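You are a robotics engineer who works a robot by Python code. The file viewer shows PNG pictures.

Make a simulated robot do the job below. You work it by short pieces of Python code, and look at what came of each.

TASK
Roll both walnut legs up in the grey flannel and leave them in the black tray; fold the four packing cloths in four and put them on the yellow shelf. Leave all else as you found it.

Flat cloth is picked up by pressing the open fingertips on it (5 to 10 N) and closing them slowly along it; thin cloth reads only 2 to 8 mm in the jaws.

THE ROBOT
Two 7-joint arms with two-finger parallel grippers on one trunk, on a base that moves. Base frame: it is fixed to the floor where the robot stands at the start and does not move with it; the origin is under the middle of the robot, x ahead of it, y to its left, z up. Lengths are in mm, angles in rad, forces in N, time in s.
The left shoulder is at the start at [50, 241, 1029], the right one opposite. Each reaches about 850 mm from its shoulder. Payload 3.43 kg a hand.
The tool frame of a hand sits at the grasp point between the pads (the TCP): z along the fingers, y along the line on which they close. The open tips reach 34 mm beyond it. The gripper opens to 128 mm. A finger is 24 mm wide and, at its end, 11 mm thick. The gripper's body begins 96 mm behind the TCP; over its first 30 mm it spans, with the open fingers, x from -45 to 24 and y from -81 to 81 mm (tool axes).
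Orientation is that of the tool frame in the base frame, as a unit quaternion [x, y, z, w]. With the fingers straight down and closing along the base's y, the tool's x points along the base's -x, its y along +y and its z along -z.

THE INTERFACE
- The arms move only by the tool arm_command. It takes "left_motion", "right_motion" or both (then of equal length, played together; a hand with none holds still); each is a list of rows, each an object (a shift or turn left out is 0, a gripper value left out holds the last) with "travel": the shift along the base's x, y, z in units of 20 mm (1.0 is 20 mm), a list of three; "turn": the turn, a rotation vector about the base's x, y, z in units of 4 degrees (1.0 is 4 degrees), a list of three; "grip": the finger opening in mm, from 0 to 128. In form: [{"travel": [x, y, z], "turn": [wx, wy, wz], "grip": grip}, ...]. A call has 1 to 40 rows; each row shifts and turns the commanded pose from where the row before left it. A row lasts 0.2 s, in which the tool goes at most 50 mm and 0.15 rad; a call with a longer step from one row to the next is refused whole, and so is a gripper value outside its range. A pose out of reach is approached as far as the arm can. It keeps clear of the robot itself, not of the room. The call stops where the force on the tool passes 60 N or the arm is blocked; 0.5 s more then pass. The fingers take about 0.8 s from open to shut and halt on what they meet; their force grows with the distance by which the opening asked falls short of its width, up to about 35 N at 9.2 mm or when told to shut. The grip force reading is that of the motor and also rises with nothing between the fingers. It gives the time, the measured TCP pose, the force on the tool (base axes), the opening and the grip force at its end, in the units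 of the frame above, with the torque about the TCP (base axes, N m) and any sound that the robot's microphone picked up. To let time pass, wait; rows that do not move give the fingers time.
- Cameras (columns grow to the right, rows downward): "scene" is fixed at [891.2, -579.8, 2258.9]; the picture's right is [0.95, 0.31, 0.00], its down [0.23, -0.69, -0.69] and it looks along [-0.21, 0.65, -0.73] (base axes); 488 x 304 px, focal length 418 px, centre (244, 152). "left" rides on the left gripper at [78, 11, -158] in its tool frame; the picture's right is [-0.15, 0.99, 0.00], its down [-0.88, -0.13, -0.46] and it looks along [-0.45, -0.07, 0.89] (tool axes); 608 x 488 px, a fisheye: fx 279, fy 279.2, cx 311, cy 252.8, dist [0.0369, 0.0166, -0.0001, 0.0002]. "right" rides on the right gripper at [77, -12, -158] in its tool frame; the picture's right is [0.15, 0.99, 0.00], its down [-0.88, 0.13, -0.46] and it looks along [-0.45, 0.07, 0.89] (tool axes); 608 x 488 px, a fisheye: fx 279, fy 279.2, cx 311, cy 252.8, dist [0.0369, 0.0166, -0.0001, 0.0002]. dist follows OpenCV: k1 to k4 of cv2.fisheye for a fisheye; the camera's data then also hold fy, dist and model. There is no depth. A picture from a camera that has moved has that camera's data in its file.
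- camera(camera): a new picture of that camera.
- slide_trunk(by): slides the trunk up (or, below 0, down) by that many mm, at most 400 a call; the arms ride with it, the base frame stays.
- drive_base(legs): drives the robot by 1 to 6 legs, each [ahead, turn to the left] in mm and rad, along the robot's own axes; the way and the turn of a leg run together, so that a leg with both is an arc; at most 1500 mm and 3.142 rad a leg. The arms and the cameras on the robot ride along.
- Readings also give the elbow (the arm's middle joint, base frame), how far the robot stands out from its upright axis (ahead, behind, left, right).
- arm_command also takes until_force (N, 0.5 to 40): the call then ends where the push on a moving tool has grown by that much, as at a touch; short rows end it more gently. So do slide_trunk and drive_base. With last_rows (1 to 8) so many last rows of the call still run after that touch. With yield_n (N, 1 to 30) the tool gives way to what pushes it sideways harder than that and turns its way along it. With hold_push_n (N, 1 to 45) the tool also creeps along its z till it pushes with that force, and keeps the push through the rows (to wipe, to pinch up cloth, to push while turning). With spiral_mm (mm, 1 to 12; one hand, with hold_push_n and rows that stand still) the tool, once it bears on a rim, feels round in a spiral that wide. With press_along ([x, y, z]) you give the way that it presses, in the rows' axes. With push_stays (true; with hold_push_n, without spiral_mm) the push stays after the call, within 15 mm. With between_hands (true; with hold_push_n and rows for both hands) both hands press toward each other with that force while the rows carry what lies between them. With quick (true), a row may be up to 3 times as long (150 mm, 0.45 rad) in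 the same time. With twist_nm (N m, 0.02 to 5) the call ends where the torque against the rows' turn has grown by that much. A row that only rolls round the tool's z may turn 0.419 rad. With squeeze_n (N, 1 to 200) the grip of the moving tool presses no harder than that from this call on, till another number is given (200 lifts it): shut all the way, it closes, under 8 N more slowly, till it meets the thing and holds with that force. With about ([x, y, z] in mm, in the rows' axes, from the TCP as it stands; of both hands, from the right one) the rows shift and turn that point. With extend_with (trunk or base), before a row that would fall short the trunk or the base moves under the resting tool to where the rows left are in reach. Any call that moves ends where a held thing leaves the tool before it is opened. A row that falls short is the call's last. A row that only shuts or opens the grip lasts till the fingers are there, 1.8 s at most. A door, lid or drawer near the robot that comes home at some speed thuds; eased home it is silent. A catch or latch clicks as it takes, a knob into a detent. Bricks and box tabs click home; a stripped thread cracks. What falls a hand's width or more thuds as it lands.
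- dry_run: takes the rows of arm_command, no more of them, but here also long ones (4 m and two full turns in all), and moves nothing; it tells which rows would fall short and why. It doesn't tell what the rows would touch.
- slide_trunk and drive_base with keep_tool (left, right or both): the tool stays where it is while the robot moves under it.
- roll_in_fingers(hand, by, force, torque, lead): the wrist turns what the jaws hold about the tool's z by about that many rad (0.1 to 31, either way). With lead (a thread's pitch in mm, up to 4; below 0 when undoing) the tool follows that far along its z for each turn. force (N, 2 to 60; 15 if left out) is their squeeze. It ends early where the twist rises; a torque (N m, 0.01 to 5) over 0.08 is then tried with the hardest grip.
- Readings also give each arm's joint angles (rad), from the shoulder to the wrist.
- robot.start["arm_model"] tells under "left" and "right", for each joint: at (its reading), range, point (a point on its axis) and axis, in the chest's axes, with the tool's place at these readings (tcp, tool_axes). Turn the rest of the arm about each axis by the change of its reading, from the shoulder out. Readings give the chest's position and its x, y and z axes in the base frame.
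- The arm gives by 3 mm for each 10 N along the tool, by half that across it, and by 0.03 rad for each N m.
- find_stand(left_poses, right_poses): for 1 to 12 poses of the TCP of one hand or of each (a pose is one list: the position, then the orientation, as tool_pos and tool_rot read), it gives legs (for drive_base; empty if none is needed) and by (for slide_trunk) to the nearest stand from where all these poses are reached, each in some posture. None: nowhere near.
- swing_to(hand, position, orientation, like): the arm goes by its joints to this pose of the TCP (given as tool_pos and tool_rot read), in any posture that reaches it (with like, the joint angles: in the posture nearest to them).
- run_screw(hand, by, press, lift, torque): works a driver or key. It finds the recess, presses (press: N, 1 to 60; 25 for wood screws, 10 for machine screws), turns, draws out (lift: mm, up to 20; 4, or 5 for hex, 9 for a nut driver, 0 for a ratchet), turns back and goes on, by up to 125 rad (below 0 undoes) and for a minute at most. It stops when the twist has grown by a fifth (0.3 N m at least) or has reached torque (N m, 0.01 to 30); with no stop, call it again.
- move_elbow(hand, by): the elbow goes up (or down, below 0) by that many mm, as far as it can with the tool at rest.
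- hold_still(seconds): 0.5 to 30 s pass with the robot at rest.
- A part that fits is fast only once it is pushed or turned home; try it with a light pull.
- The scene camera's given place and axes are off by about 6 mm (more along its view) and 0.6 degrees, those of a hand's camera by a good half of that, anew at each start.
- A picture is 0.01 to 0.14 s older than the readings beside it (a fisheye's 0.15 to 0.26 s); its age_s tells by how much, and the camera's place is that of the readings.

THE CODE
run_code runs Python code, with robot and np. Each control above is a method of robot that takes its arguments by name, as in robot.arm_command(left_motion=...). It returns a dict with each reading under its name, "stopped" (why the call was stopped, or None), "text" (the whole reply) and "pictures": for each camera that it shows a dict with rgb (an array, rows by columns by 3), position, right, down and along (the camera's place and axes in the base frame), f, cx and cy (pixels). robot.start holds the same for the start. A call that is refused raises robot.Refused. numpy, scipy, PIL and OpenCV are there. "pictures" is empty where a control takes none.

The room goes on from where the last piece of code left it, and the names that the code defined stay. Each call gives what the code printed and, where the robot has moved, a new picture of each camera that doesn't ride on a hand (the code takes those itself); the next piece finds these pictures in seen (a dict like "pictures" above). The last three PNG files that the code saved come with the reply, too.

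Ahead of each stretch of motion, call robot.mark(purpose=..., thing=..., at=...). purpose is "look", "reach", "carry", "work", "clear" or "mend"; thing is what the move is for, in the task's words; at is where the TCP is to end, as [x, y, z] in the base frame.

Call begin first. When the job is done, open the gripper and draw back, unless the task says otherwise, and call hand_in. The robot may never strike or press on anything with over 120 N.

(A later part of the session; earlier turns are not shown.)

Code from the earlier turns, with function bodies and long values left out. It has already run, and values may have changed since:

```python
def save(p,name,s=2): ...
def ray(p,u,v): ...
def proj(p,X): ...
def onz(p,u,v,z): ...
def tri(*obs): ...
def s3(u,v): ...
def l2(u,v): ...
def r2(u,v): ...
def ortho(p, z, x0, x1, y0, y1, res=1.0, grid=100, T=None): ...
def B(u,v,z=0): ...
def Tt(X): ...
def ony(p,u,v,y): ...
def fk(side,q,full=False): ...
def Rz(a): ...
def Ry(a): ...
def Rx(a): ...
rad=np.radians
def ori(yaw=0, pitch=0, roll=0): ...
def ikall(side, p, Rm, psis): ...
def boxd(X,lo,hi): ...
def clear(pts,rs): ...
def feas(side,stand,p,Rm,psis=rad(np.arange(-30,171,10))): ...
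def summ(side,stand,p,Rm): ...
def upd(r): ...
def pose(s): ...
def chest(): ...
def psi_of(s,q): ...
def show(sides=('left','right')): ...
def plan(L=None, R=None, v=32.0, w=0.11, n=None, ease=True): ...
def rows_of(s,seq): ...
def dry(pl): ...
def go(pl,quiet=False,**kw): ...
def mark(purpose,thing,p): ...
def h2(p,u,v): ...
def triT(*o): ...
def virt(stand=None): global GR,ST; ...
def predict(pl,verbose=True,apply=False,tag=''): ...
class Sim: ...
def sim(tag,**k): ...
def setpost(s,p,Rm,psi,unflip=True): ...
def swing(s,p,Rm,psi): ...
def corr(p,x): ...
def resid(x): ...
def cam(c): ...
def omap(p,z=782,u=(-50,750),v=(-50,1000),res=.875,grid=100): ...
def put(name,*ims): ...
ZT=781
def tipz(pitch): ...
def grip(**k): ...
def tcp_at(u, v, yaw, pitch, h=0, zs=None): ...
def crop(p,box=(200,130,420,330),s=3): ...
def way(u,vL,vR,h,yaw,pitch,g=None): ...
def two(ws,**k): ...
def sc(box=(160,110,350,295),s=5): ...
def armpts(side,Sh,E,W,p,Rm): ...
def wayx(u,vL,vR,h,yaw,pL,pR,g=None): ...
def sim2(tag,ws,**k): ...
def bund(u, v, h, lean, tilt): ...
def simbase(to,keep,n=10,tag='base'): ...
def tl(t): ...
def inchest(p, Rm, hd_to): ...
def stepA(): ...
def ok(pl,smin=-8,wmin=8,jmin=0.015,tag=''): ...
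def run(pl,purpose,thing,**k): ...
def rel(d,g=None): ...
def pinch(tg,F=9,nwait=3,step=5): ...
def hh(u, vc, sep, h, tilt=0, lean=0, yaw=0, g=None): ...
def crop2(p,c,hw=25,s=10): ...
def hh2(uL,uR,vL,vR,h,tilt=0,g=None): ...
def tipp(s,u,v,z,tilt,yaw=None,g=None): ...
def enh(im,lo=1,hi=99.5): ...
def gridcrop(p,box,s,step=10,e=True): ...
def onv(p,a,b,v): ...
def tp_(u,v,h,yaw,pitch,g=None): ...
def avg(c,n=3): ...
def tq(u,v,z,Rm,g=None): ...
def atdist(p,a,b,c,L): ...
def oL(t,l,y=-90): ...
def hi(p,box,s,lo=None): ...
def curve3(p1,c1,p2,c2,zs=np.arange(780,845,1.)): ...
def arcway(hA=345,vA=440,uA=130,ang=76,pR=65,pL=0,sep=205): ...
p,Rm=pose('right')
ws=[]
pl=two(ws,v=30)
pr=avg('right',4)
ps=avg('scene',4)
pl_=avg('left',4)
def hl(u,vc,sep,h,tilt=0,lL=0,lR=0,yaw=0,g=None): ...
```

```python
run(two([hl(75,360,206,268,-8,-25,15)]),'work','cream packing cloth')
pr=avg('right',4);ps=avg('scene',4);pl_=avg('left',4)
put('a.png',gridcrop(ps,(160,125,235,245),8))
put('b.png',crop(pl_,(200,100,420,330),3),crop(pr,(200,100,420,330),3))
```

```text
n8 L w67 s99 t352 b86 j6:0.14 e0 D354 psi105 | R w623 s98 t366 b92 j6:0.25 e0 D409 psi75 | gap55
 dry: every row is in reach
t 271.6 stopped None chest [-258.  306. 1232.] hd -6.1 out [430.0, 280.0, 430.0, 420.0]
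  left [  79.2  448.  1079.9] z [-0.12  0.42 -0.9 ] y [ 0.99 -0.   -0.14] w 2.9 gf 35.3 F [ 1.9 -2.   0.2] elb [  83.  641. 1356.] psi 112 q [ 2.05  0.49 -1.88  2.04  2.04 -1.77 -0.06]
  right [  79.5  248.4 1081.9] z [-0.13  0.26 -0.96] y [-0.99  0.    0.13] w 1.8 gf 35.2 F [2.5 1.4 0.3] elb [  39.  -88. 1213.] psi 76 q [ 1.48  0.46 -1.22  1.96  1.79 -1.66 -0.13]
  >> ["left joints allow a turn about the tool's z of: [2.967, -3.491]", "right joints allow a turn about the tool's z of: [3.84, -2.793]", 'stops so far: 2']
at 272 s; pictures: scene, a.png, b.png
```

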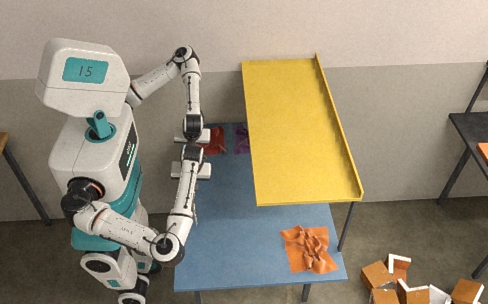

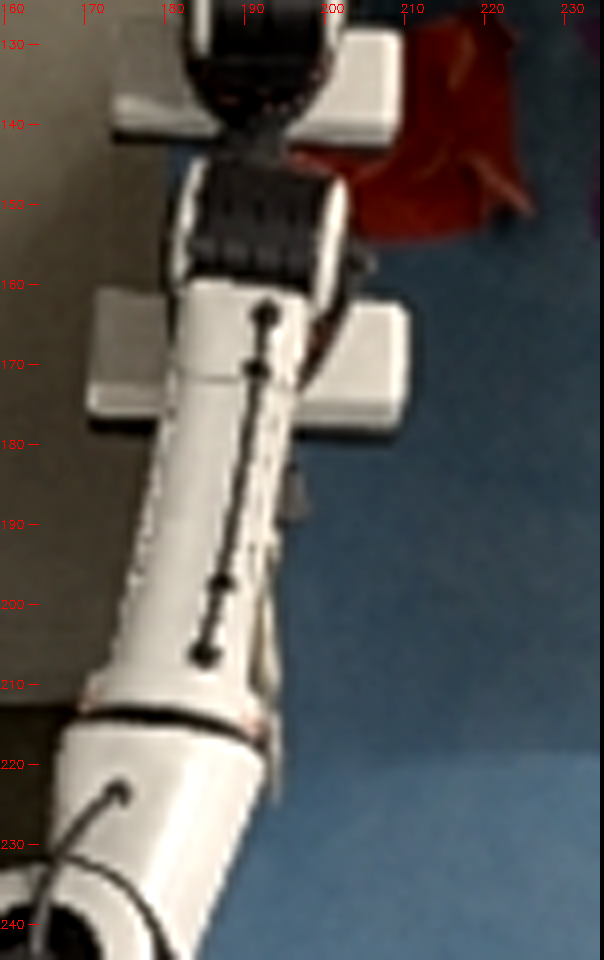

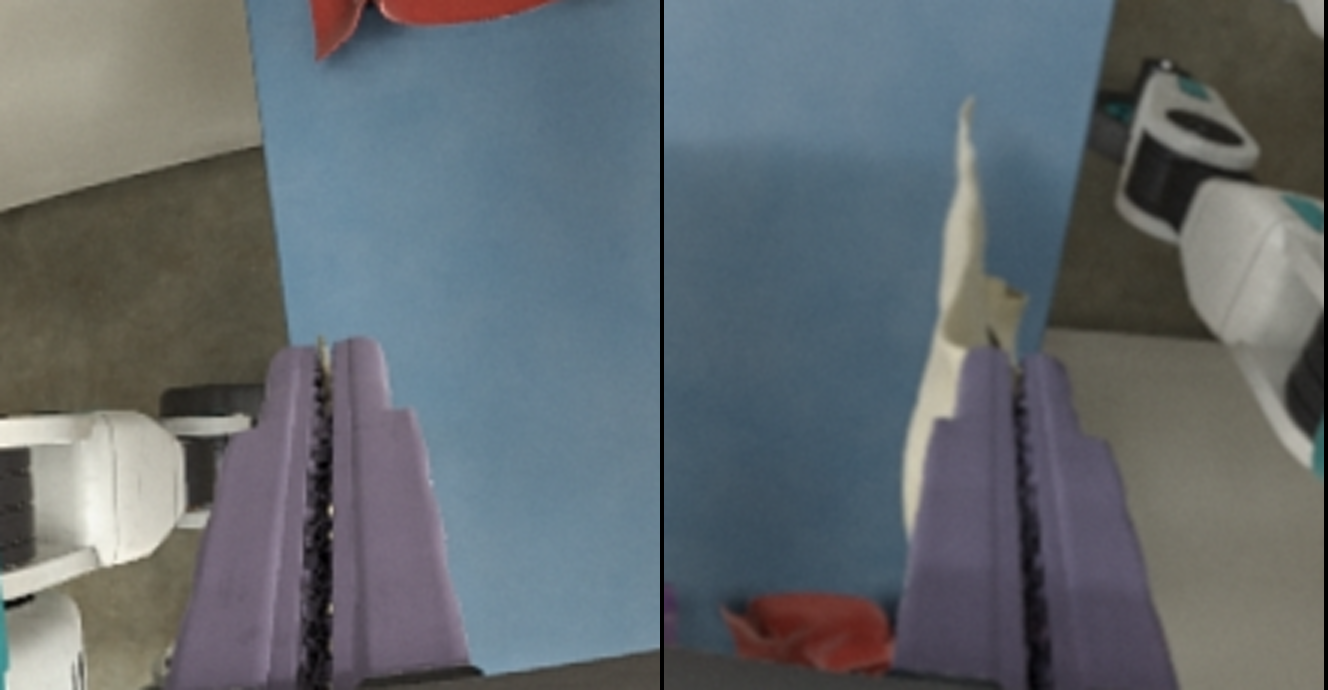

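```python
pr=avg('right',10)
put('a.png',gridcrop(pr,(270,125,340,290),7))
for a in[(302,132),(308,193),(321,198.5),(316,197)]:
    print(a,[Tt(onz(pr,*a,z)).round(0).tolist() for z in(800,830,860,900)])
```

```text
(302, 132) [[67.0, 261.0, 800.0], [70.0, 251.0, 830.0], [74.0, 242.0, 860.0], [78.0, 229.0, 900.0]]
(308, 193) [[43.0, 368.0, 800.0], [48.0, 350.0, 830.0], [53.0, 333.0, 860.0], [60.0, 310.0, 900.0]]
(321, 198.5) [[19.0, 377.0, 800.0], [26.0, 359.0, 830.0], [33.0, 341.0, 860.0], [42.0, 317.0, 900.0]]
(316, 197) [[28.0, 374.0, 800.0], [34.0, 357.0, 830.0], [41.0, 339.0, 860.0], [49.0, 315.0, 900.0]]
at 273 s; pictures: a.png
```

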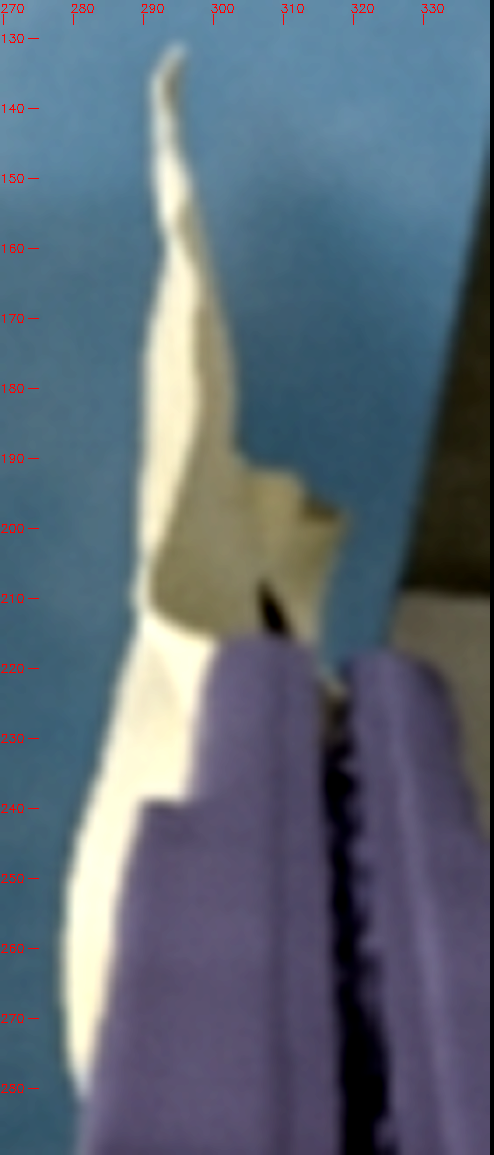

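```python
w=[(tq(92,452,ZT+268,oL(8,0,-182)),tq(92,258,ZT+268,Ry(-rad(3))@ori(90,10)))]
run(two(w,w=.125),'mend','cream packing cloth')
upd(robot.hold_still(seconds=0.6))
pr=avg('right',4);ps=avg('scene',4);pl_=avg('left',4)
put('a.png',gridcrop(ps,(160,125,235,245),8))
put('b.png',crop(pl_,(200,100,420,330),3),crop(pr,(200,100,420,330),3))
```

```text
n15 L w93 s125 t353 b75 j4:0.14 e0 D350 psi96 | R w637 s123 t369 b93 j6:0.34 e0 D374 psi80 | gap55
 dry: every row is in reach
t 276.3 stopped None chest [-258.  306. 1232.] hd -6.1 out [420.0, 280.0, 530.0, 410.0]
  left [  87.2  451.9 1082.4] z [ 0.14  0.   -0.99] y [-0.03 -1.   -0.01] w 2.9 gf 35.1 F [ 0.4 -4.3  0.2] elb [  32.  752. 1307.] psi 96 q [ 1.95  0.91 -1.62  2.37  1.77 -1.58 -1.62]
  right [  90.9  252.6 1081.9] z [ 0.05  0.17 -0.98] y [-1.    0.   -0.05] w 1.8 gf 34.6 F [-0.8  1.1 -1. ] elb [  45.  -75. 1231.] psi 79 q [ 1.54  0.41 -1.27  2.02  1.64 -1.67 -0.06]
  >> ["left joints allow a turn about the tool's z of: [1.396, -4.712]", "right joints allow a turn about the tool's z of: [3.84, -2.793]", 'stops so far: 2']
at 277 s; pictures: scene, a.png, b.png
```

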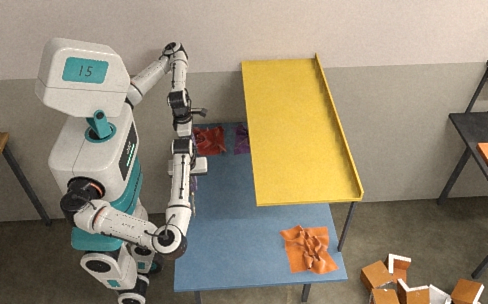

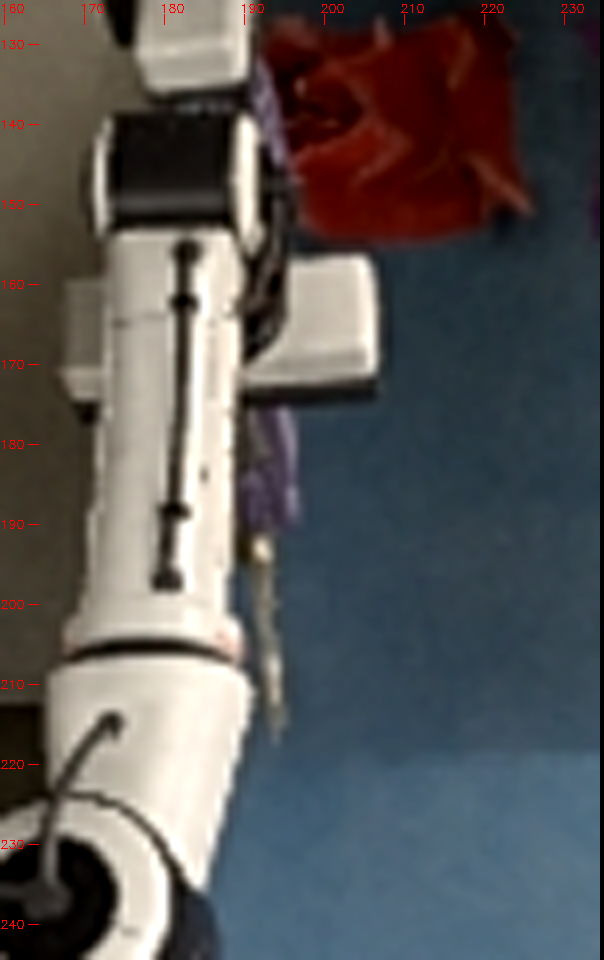

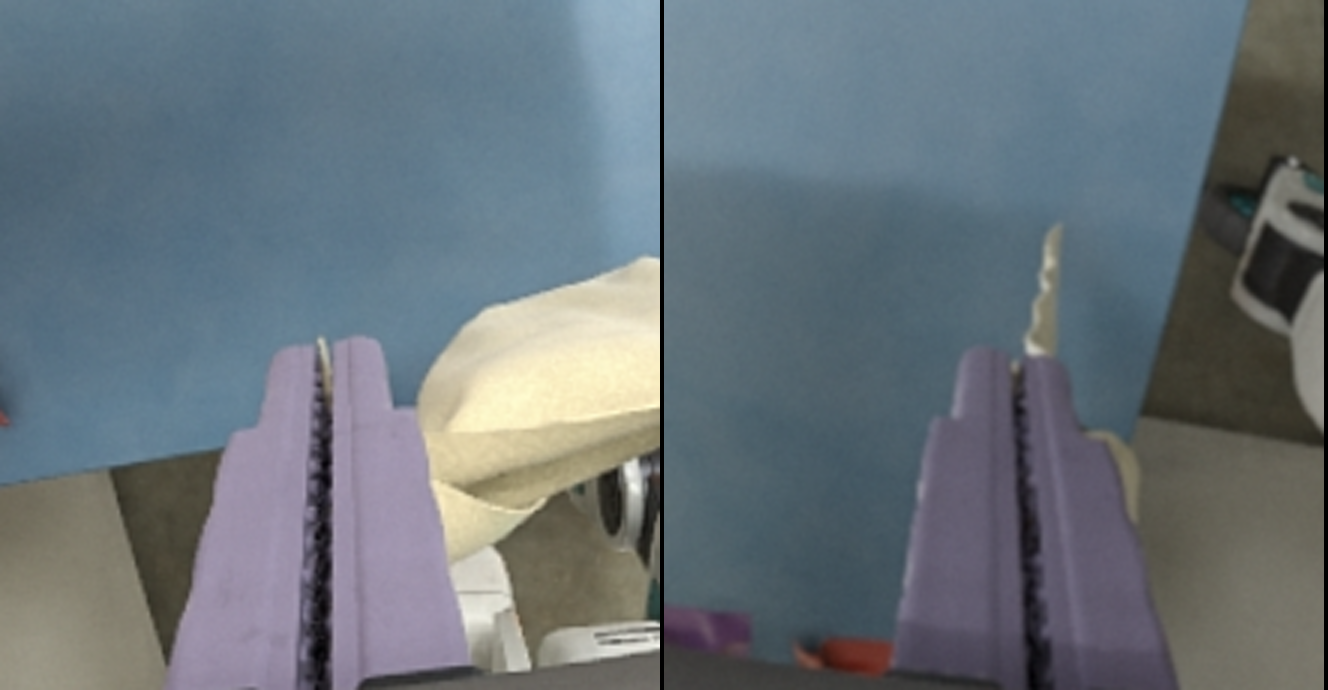

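```python
pl_=avg('left',8)
put('a.png',gridcrop(pl_,(290,150,560,330),5))
for a in[(412,186),(360,203),(340,235),(381,267),(350,284)]:
    print(a,[Tt(onz(pl_,*a,z)).round(0).tolist() for z in(810,840,900,1000,1040)])
```

```text
(412, 186) [[76.0, 299.0, 810.0], [81.0, 309.0, 840.0], [89.0, 328.0, 900.0], [104.0, 360.0, 1000.0], [110.0, 372.0, 1040.0]]
(360, 203) [[62.0, 388.0, 810.0], [67.0, 391.0, 840.0], [78.0, 398.0, 900.0], [96.0, 410.0, 1000.0], [103.0, 414.0, 1040.0]]
(340, 235) [[15.0, 427.0, 810.0], [23.0, 428.0, 840.0], [40.0, 430.0, 900.0], [69.0, 432.0, 1000.0], [80.0, 433.0, 1040.0]]
(381, 267) [[-53.0, 366.0, 810.0], [-40.0, 371.0, 840.0], [-14.0, 381.0, 900.0], [30.0, 397.0, 1000.0], [48.0, 404.0, 1040.0]]
(350, 284) [[-76.0, 423.0, 810.0], [-61.0, 424.0, 840.0], [-32.0, 426.0, 900.0], [18.0, 430.0, 1000.0], [37.0, 431.0, 1040.0]]
at 277 s; pictures: a.png
```

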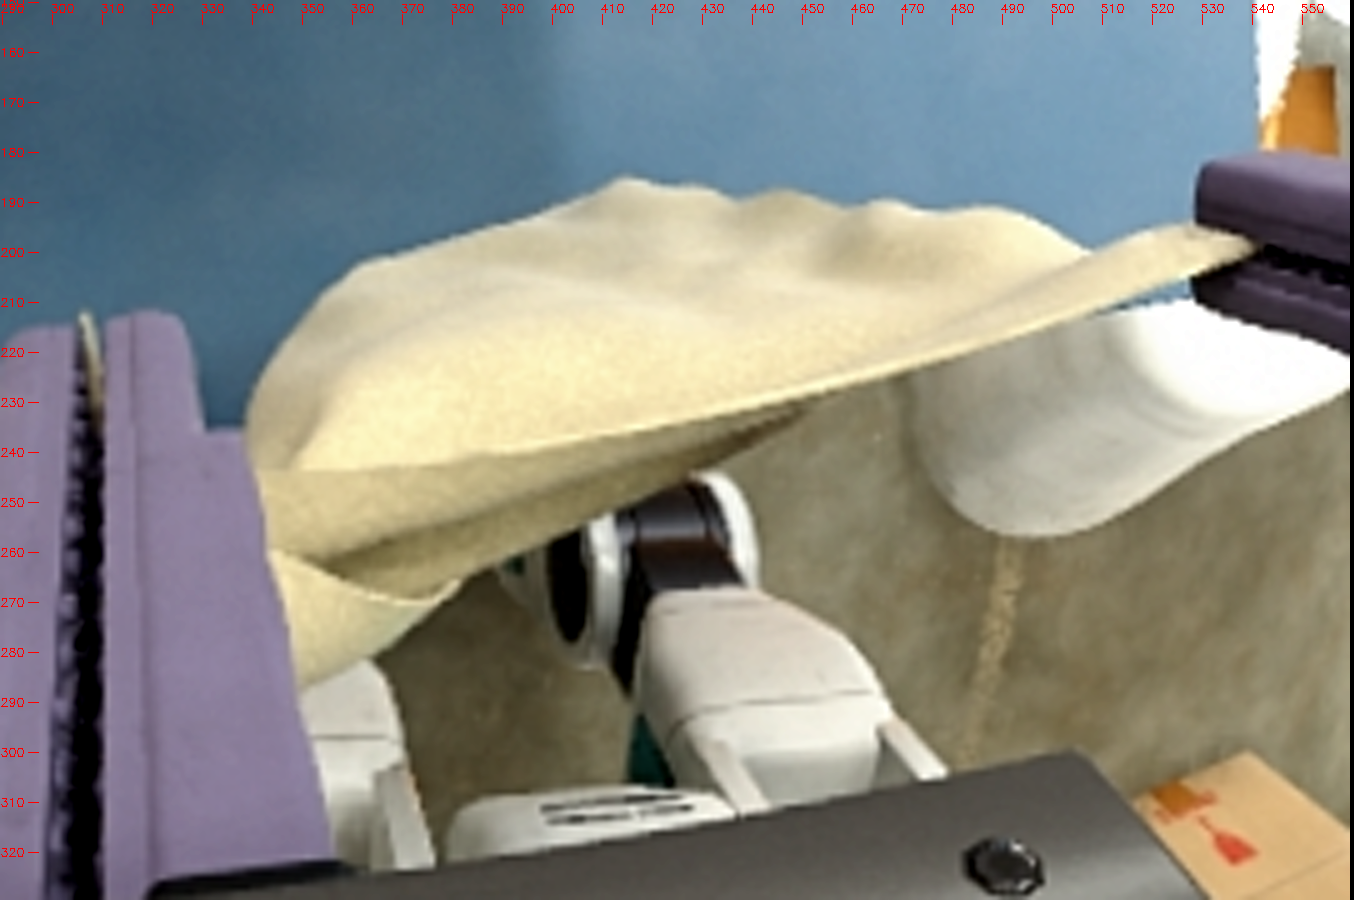

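```python
def w_(u,h,t,yl,sep=196,g=None):
    return (tq(u+4,355+sep/2,ZT+h,oL(t,0,yl),g),tq(u,355-sep/2,ZT+h,Ry(-rad(t))@ori(90,8),g))
ws=[w_(86,240,6,-178,194),w_(150,170,8,-168),w_(240,80,14,-155,198),w_(300,26,16,-145,200),w_(314,14,16,-143,200)]
pl=two(ws,v=[22,30,30,26,12])
run(pl,'work','cream packing cloth')
pr=avg('right',4);ps=avg('scene',4);pl_=avg('left',4)
put('a.png',gridcrop(ps,(170,150,275,250),9))
put('b.png',omap(pl_,786,(20,380),(180,540),.45,40),omap(pr,786,(20,380),(180,540),.45,40))
```

```text
n15 L w93 s37 t108 b94 j4:0.14 e0 D470 psi102 | R w631 s55 t104 b70 j6:0.35 e0 D531 psi82 | gap79
 dry: every row is in reach
t 280.1 stopped None chest [-258.  306. 1232.] hd -6.1 out [610.0, 280.0, 480.0, 340.0]
  left [308.4 455.5 827.1] z [ 0.27  0.01 -0.96] y [ 0.58 -0.8   0.16] w 2.5 gf 34.6 F [ 2.4 -1.5 -0.6] elb [  88.  681. 1177.] psi 102 q [ 1.38  0.64 -1.87  1.52  1.14 -1.04 -1.32]
  right [304.  250.  826.8] z [ 0.27  0.14 -0.95] y [-0.96 -0.   -0.27] w 1.8 gf 35.4 F [ 0.2 -0.6 -1.2] elb [  48.   -4. 1119.] psi 81 q [ 1.19  0.18 -1.57  1.17  1.1  -1.09 -0.62]
  >> ["left joints allow a turn about the tool's z of: [1.745, -5.585]", "right joints allow a turn about the tool's z of: [4.189, -2.443]", 'stops so far: 2']
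at 280 s; pictures: scene, a.png, b.png
```

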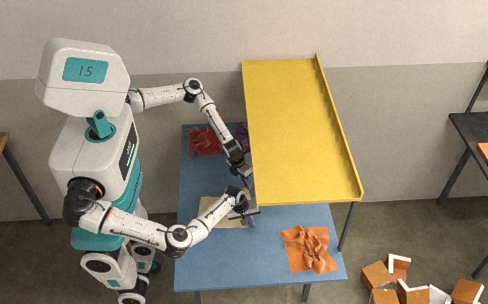

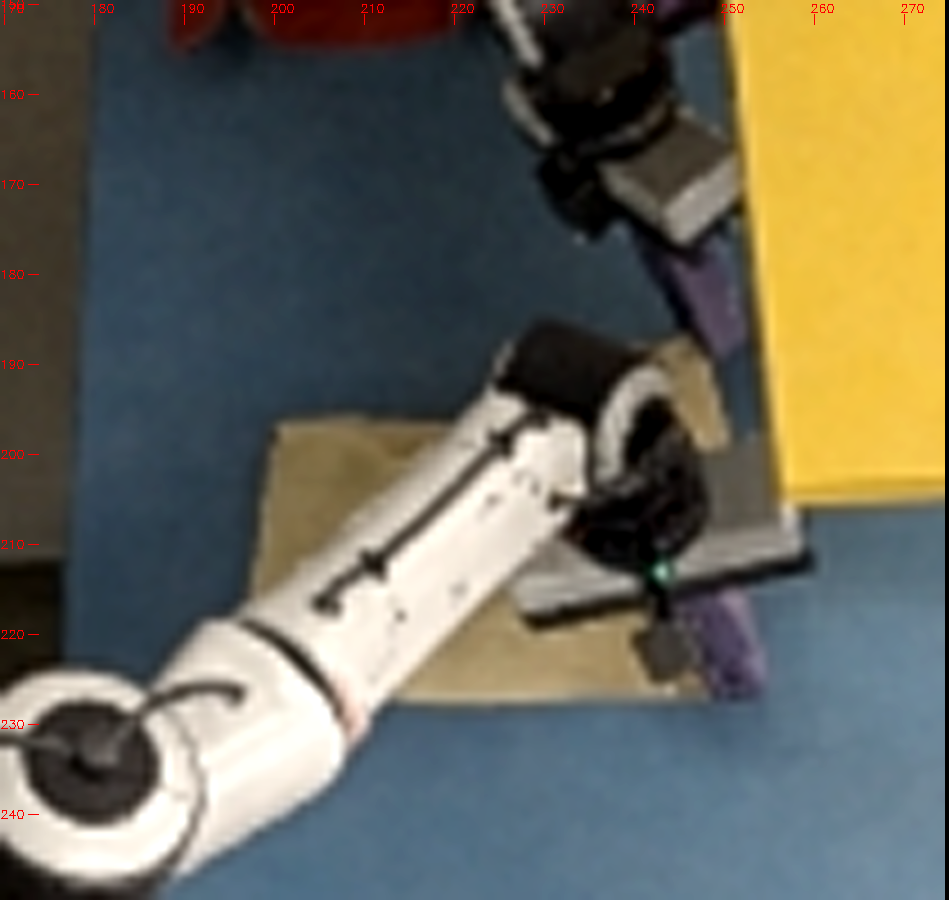

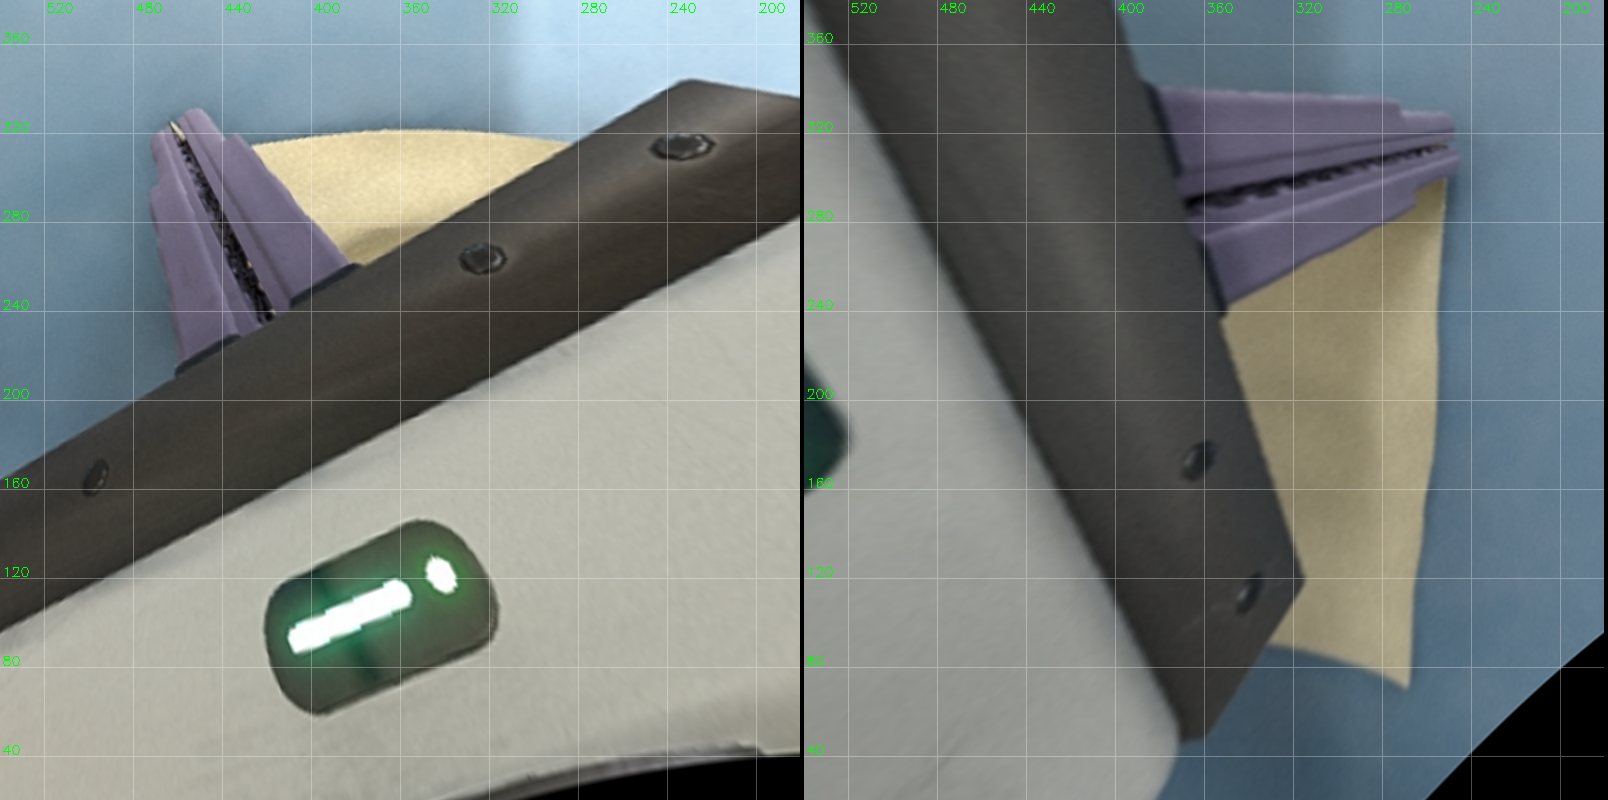

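```python
p,Rm=pose('left')
pl=plan(L=[(p+[0,0,2],Rm,36),(p+[-2,6,30],Rm,36),((255,475,935),ori(-90,8),36)],v=[1,18,32])
run(pl,'clear','cream packing cloth')
ps=avg('scene',4);pl_=avg('left',6)
put('a.png',gridcrop(ps,(170,150,275,250),9))
put('b.png',omap(pl_,788,(20,380),(240,580),.35,20))
```

```text
n15 L w113 s-9 t108 b126 j6:0.70 e0 D470 psi94 | gap92
  NOT RUN
Traceback (most recent call last):
  File "code123", line 3, in <module>
    run(pl,'clear','cream packing cloth')
    ~~~^^^^^^^^^^^^^^^^^^^^^^^^^^^^^^^^^^
  File "code56", line 13, in run
    if not ok(pl,**kw):raise SystemExit('plan refused')
                       ^^^^^^^^^^^^^^^^^^^^^^^^^^^^^^^^
SystemExit: plan refused
at 280 s; pictures: none, as the robot has not moved
```

```python
pl=plan(L=[(p+[0,0,2],Rm,36),(p+[-2,6,30],Rm,36),((250,475,915),oL(12,8),36)],v=[1,18,32])
run(pl,'clear','cream packing cloth')
ps=avg('scene',4);pl_=avg('left',6)
put('a.png',gridcrop(ps,(170,150,275,250),9))
put('b.png',omap(pl_,788,(20,380),(240,580),.35,20))
```

```text
n14 L w91 s17 t108 b126 j4:0.65 e0 D470 psi95 | gap92
 dry: every row is in reach
t 283.9 stopped None chest [-258.  306. 1232.] hd -6.1 out [610.0, 280.0, 540.0, 340.0]
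  left [249.8 475.3 915.3] z [ 0.21 -0.14 -0.97] y [ 0.98 -0.    0.21] w 35.6 gf 0.0 F [ 0.2  0.5 -0.2] elb [  39.  756. 1203.] psi 94 q [ 1.44  0.93 -1.69  1.87  1.3  -1.15 -0.49]
  >> ["left joints allow a turn about the tool's z of: [2.443, -3.491]", 'stops so far: 2']
at 284 s; pictures: scene, a.png, b.png
```

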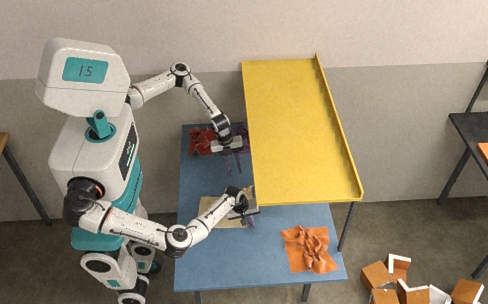

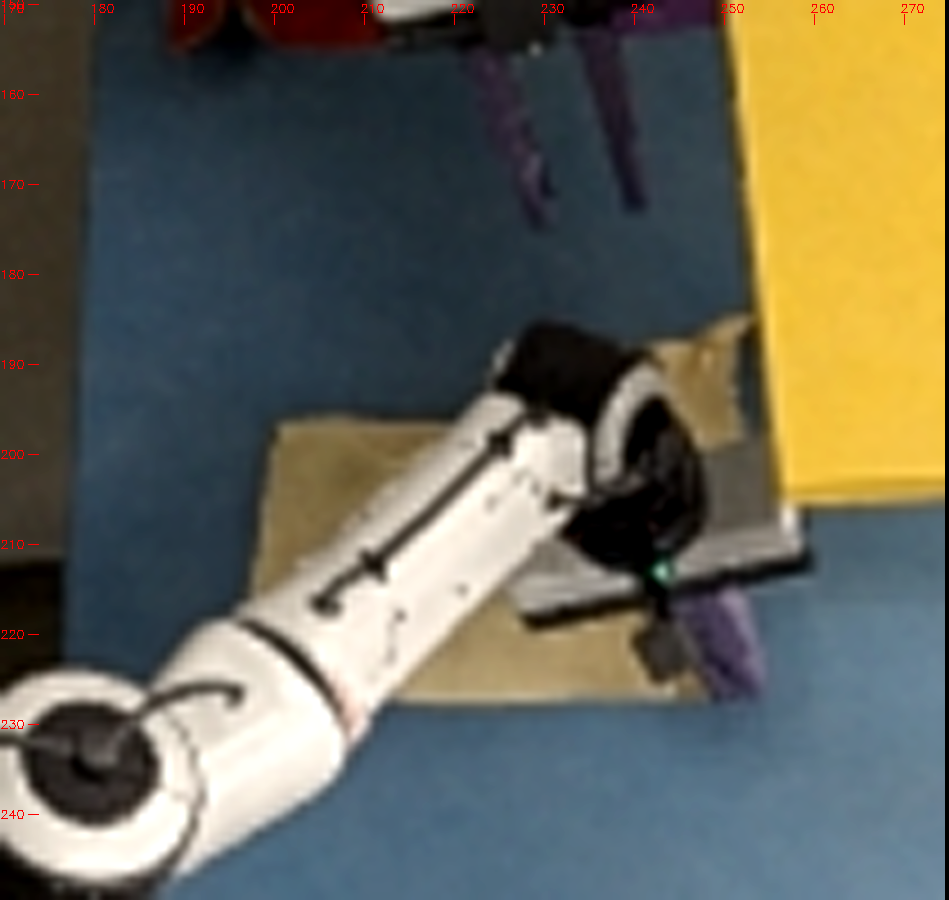

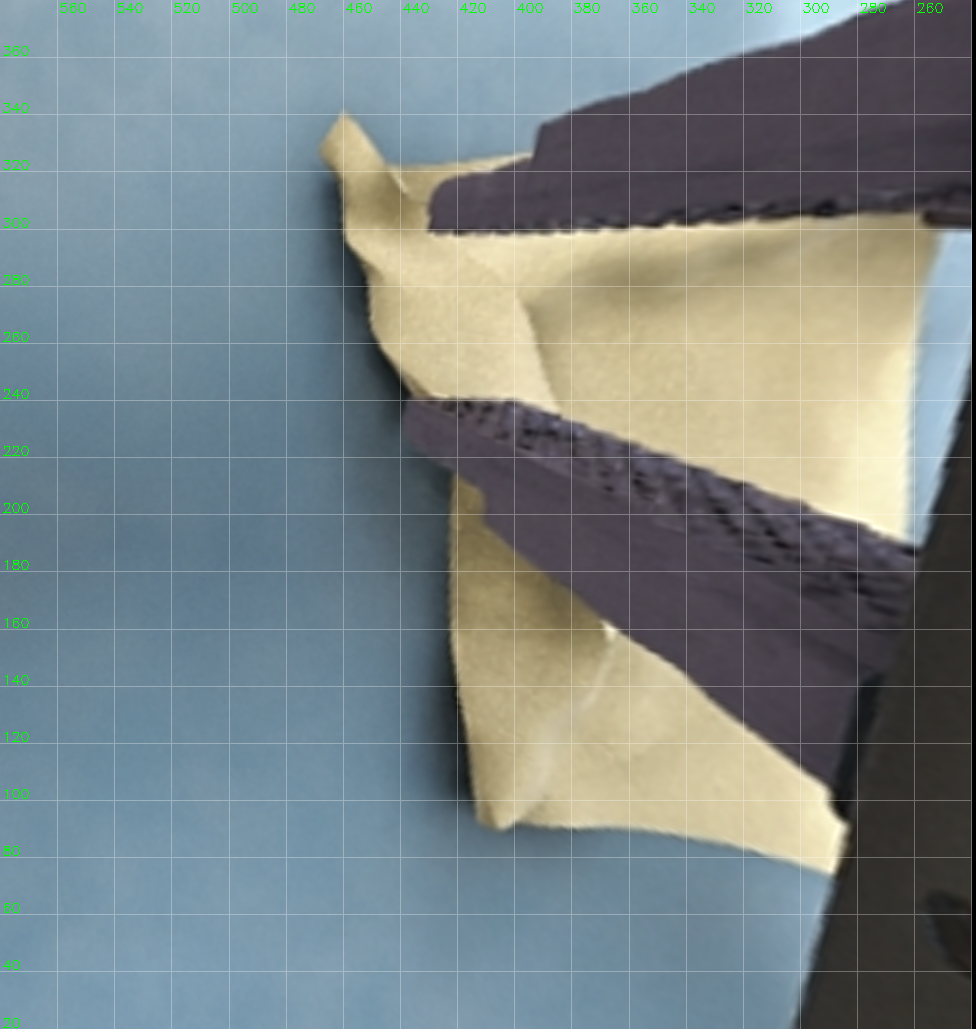

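```python
pl_=avg('left',14);pr=avg('right',6)
q=np.array(proj(pl_,B(300,440,790))).ravel()[:2];print(q,Tt(pl_['position']))
put('a.png',hi(pl_,(290,175,390,275),10))
put('b.png',gridcrop(pl_,(150,160,400,340),5))
put('c.png',crop(pr,(200,130,560,340),3))
```

```text
[334.20351993 203.39712018] [ 230.68678599  573.53218949 1060.11602997]
at 284 s; pictures: a.png, b.png, c.png
```

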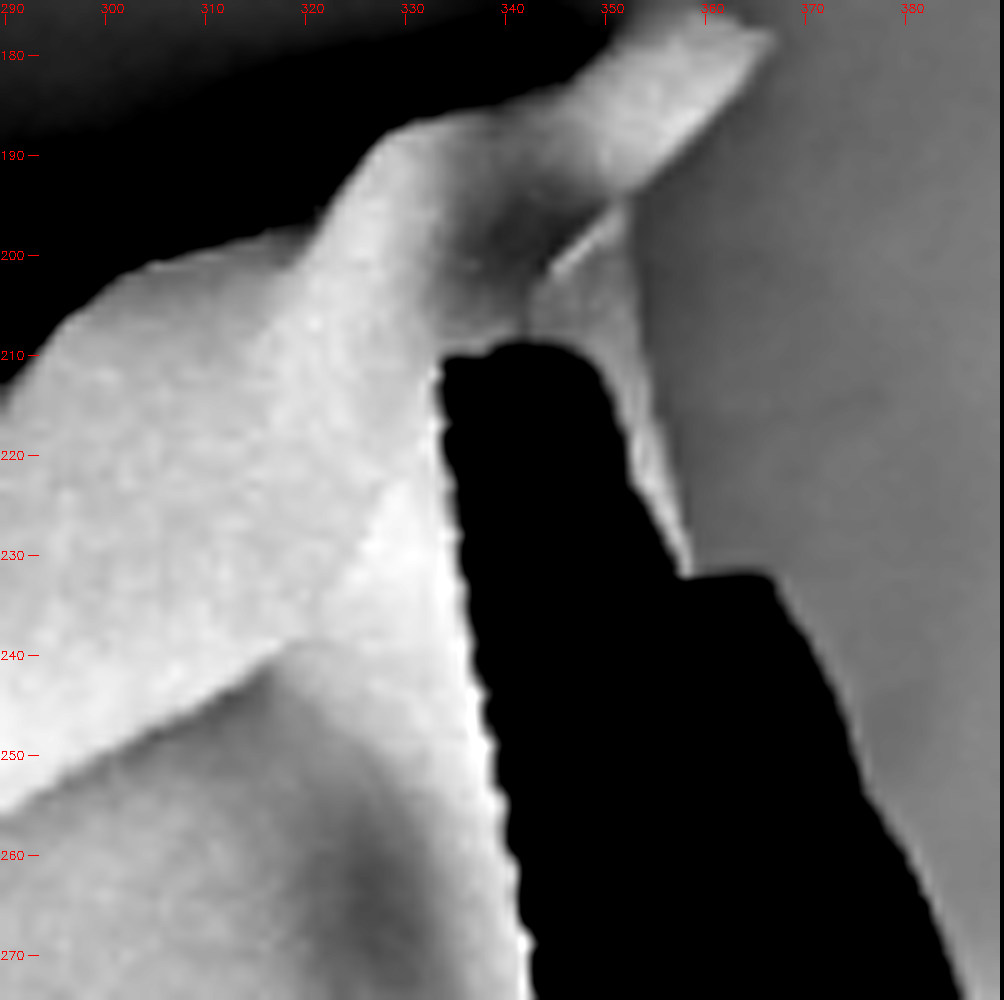

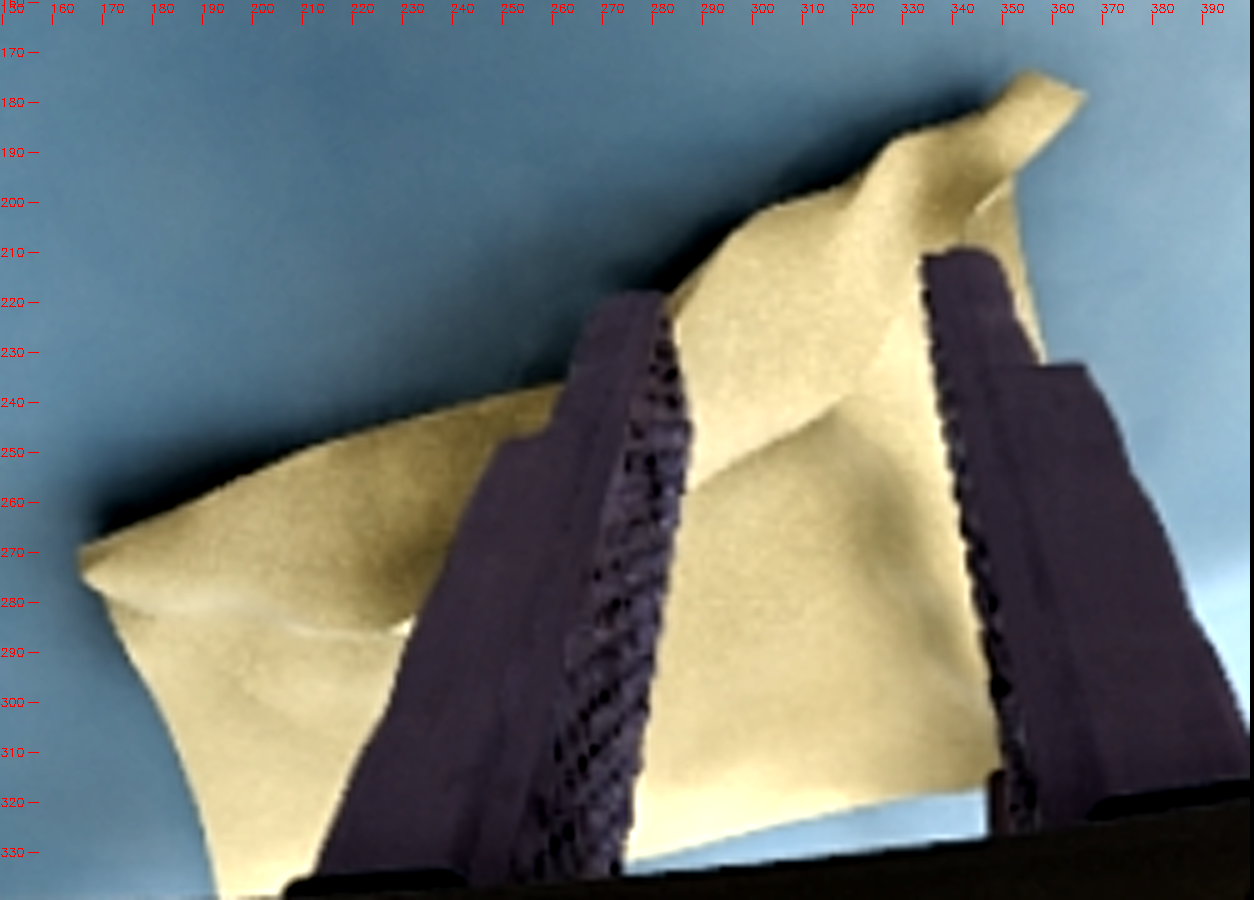

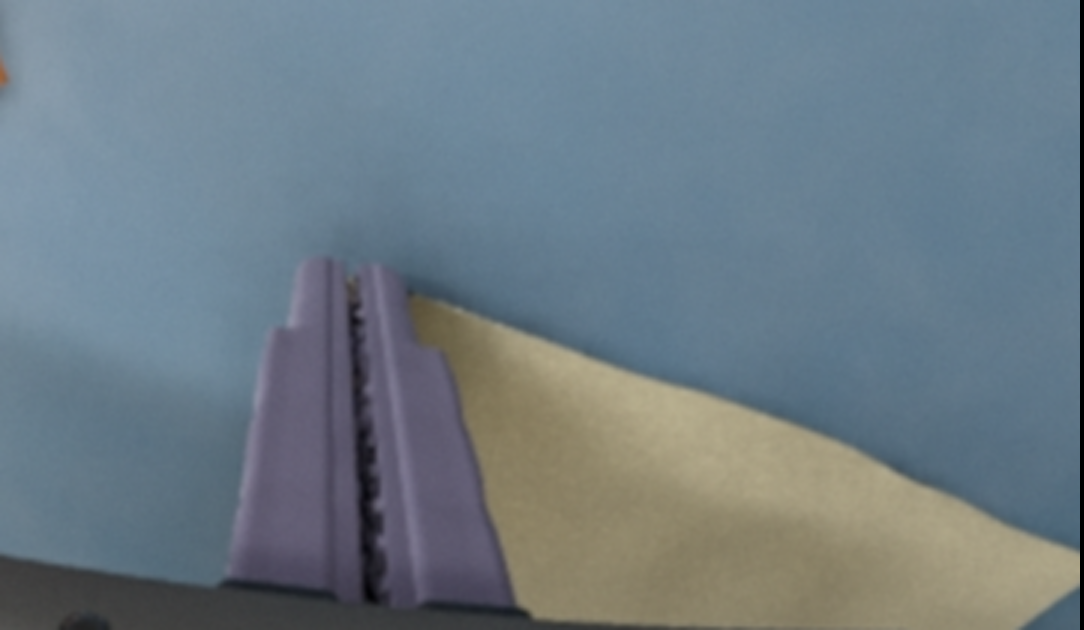

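```python
pA=pl_
run(plan(L=[((150,405,905),ori(-15,0),40)],w=.125),'mend','cream packing cloth')
pl_=avg('left',8)
put('a.png',gridcrop(pl_,(230,130,440,330),5))
put('b.png',omap(pl_,788,(20,380),(240,580),.35,20))
```

```text
n13 L w91 s56 t198 b124 j6:0.54 e0 D392 psi88 | gap78
 dry: every row is in reach
t 287.0 stopped None chest [-258.  306. 1232.] hd -6.1 out [610.0, 280.0, 480.0, 340.0]
  left [150.6 404.9 905. ] z [-0.  0. -1.] y [0.26 0.97 0.  ] w 39.6 gf 0.1 F [ 1.3 -0.5 -1.8] elb [  81.  695. 1179.] psi 89 q [ 1.36  0.69 -1.63  1.96  1.35 -1.46  1.14]
  >> ["left joints allow a turn about the tool's z of: [4.189, -1.92]", 'stops so far: 2']
at 287 s; pictures: scene, a.png, b.png
```

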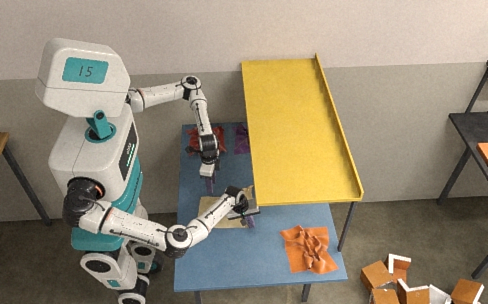

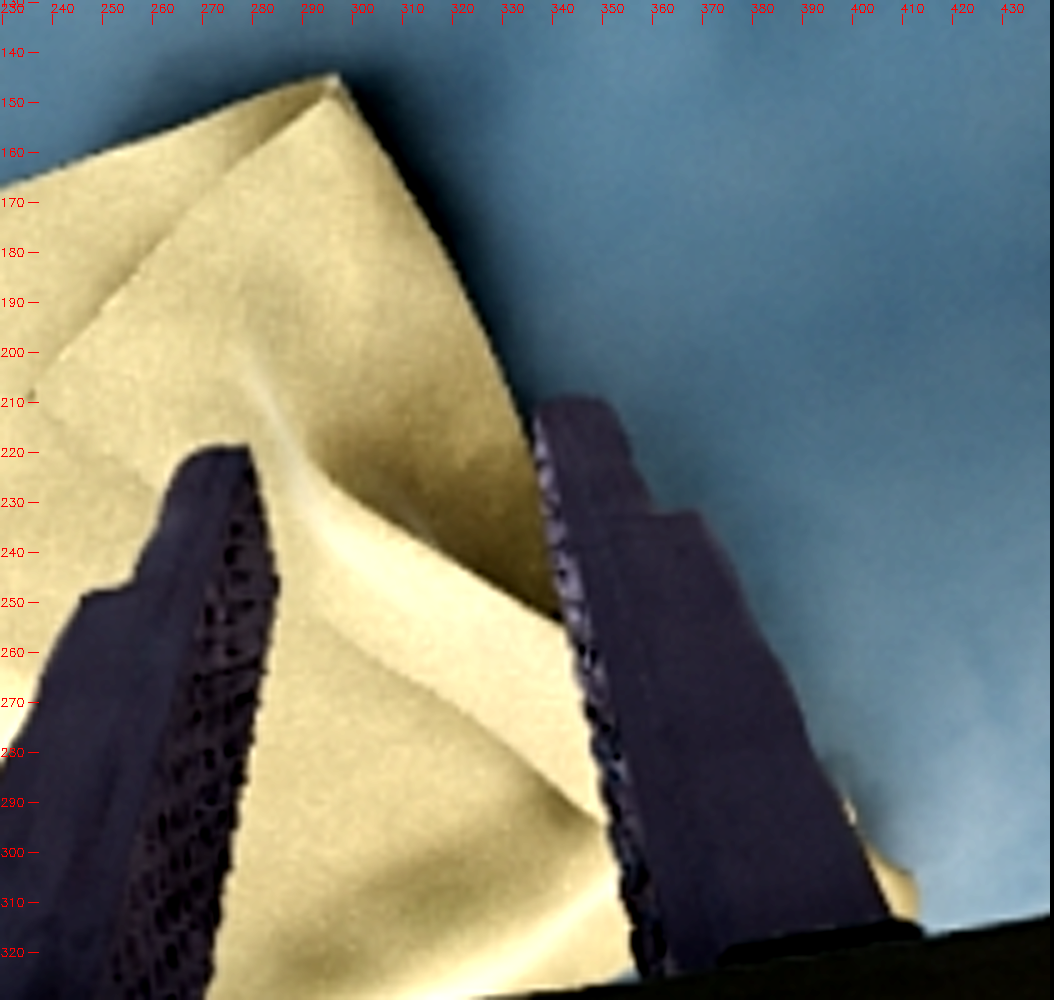

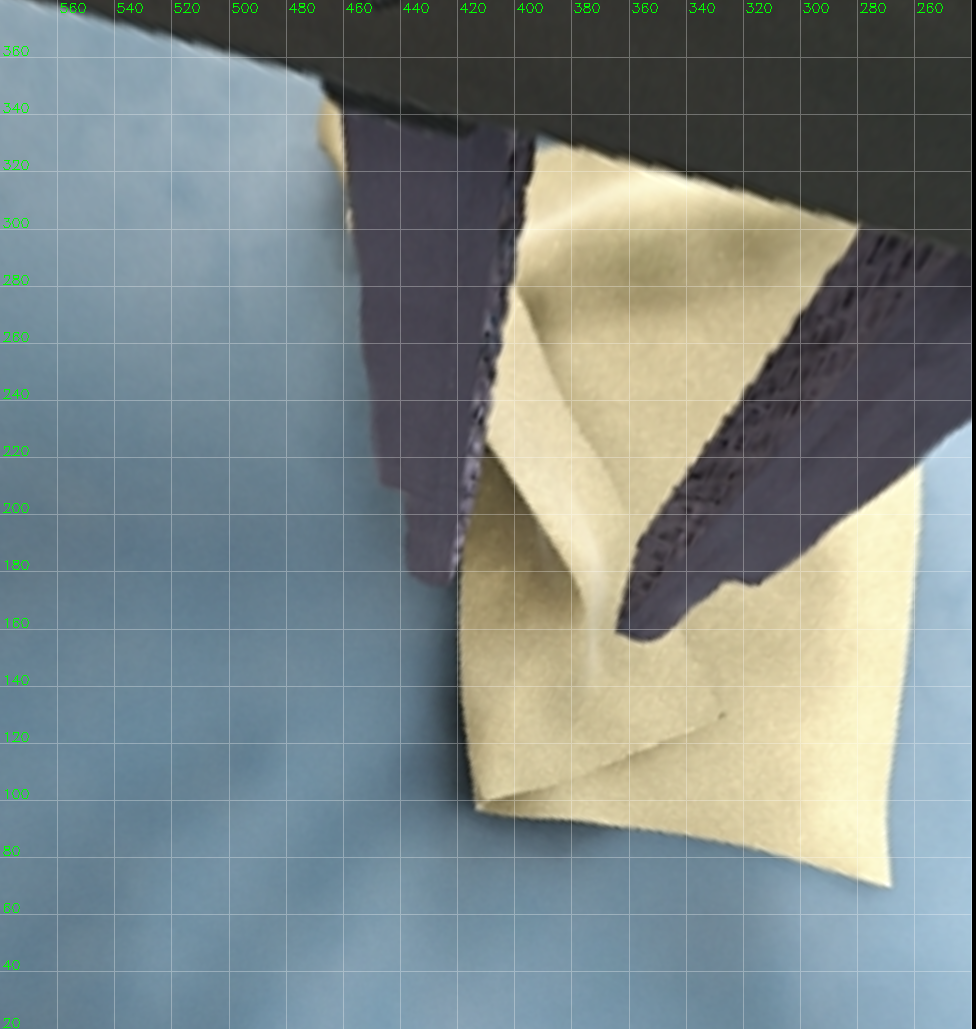

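```python
p,Rm=pose('right')
pl=plan(L=[(None,None,36),((140,390,900),ori(-12,0),36),((100,303,862),ori(3,0),36)],
        R=[(p+[0,0,1],Rm,36),(p+[-4,4,32],Rm,36),((298,279,862),ori(183,-4),36)],v=[1,18,30],w=.125)
run(pl,'mend','cream packing cloth')
pl_=avg('left',5);pr=avg('right',5)
put('b.png',omap(pl_,785,(40,360),(210,480),.35,20),omap(pr,785,(40,360),(210,480),.35,20))
```

```text
n18 L w151 s102 t158 b79 j6:0.53 e0 D393 psi83 | R w547 s-6 t104 b39 j2:0.31 e0 D575 psi88 | gap51
 dry: every row is in reach
t 291.4 stopped None chest [-258.  306. 1232.] hd -6.1 out [640.0, 280.0, 390.0, 300.0]
  left [ 99.4 302.8 862. ] z [-0.  0. -1.] y [-0.05  1.    0.  ] w 35.6 gf 0.0 F [ 2.9 -0.3 -0.9] elb [ 107.  600. 1138.] psi 84 q [ 1.26  0.36 -1.68  1.88  1.22 -1.46  1.71]
  right [298.5 278.8 861.5] z [ 0.07  0.   -1.  ] y [ 0.05 -1.   -0.  ] w 35.6 gf 0.0 F [0.8 0.1 0.3] elb [  68.   76. 1160.] psi 88 q [ 1.34 -0.09 -1.66  0.82  1.39 -1.32 -2.36]
  >> ["left joints allow a turn about the tool's z of: [4.712, -1.571]", "right joints allow a turn about the tool's z of: [5.411, -0.524]", 'stops so far: 2']
at 291 s; pictures: scene, b.png
```

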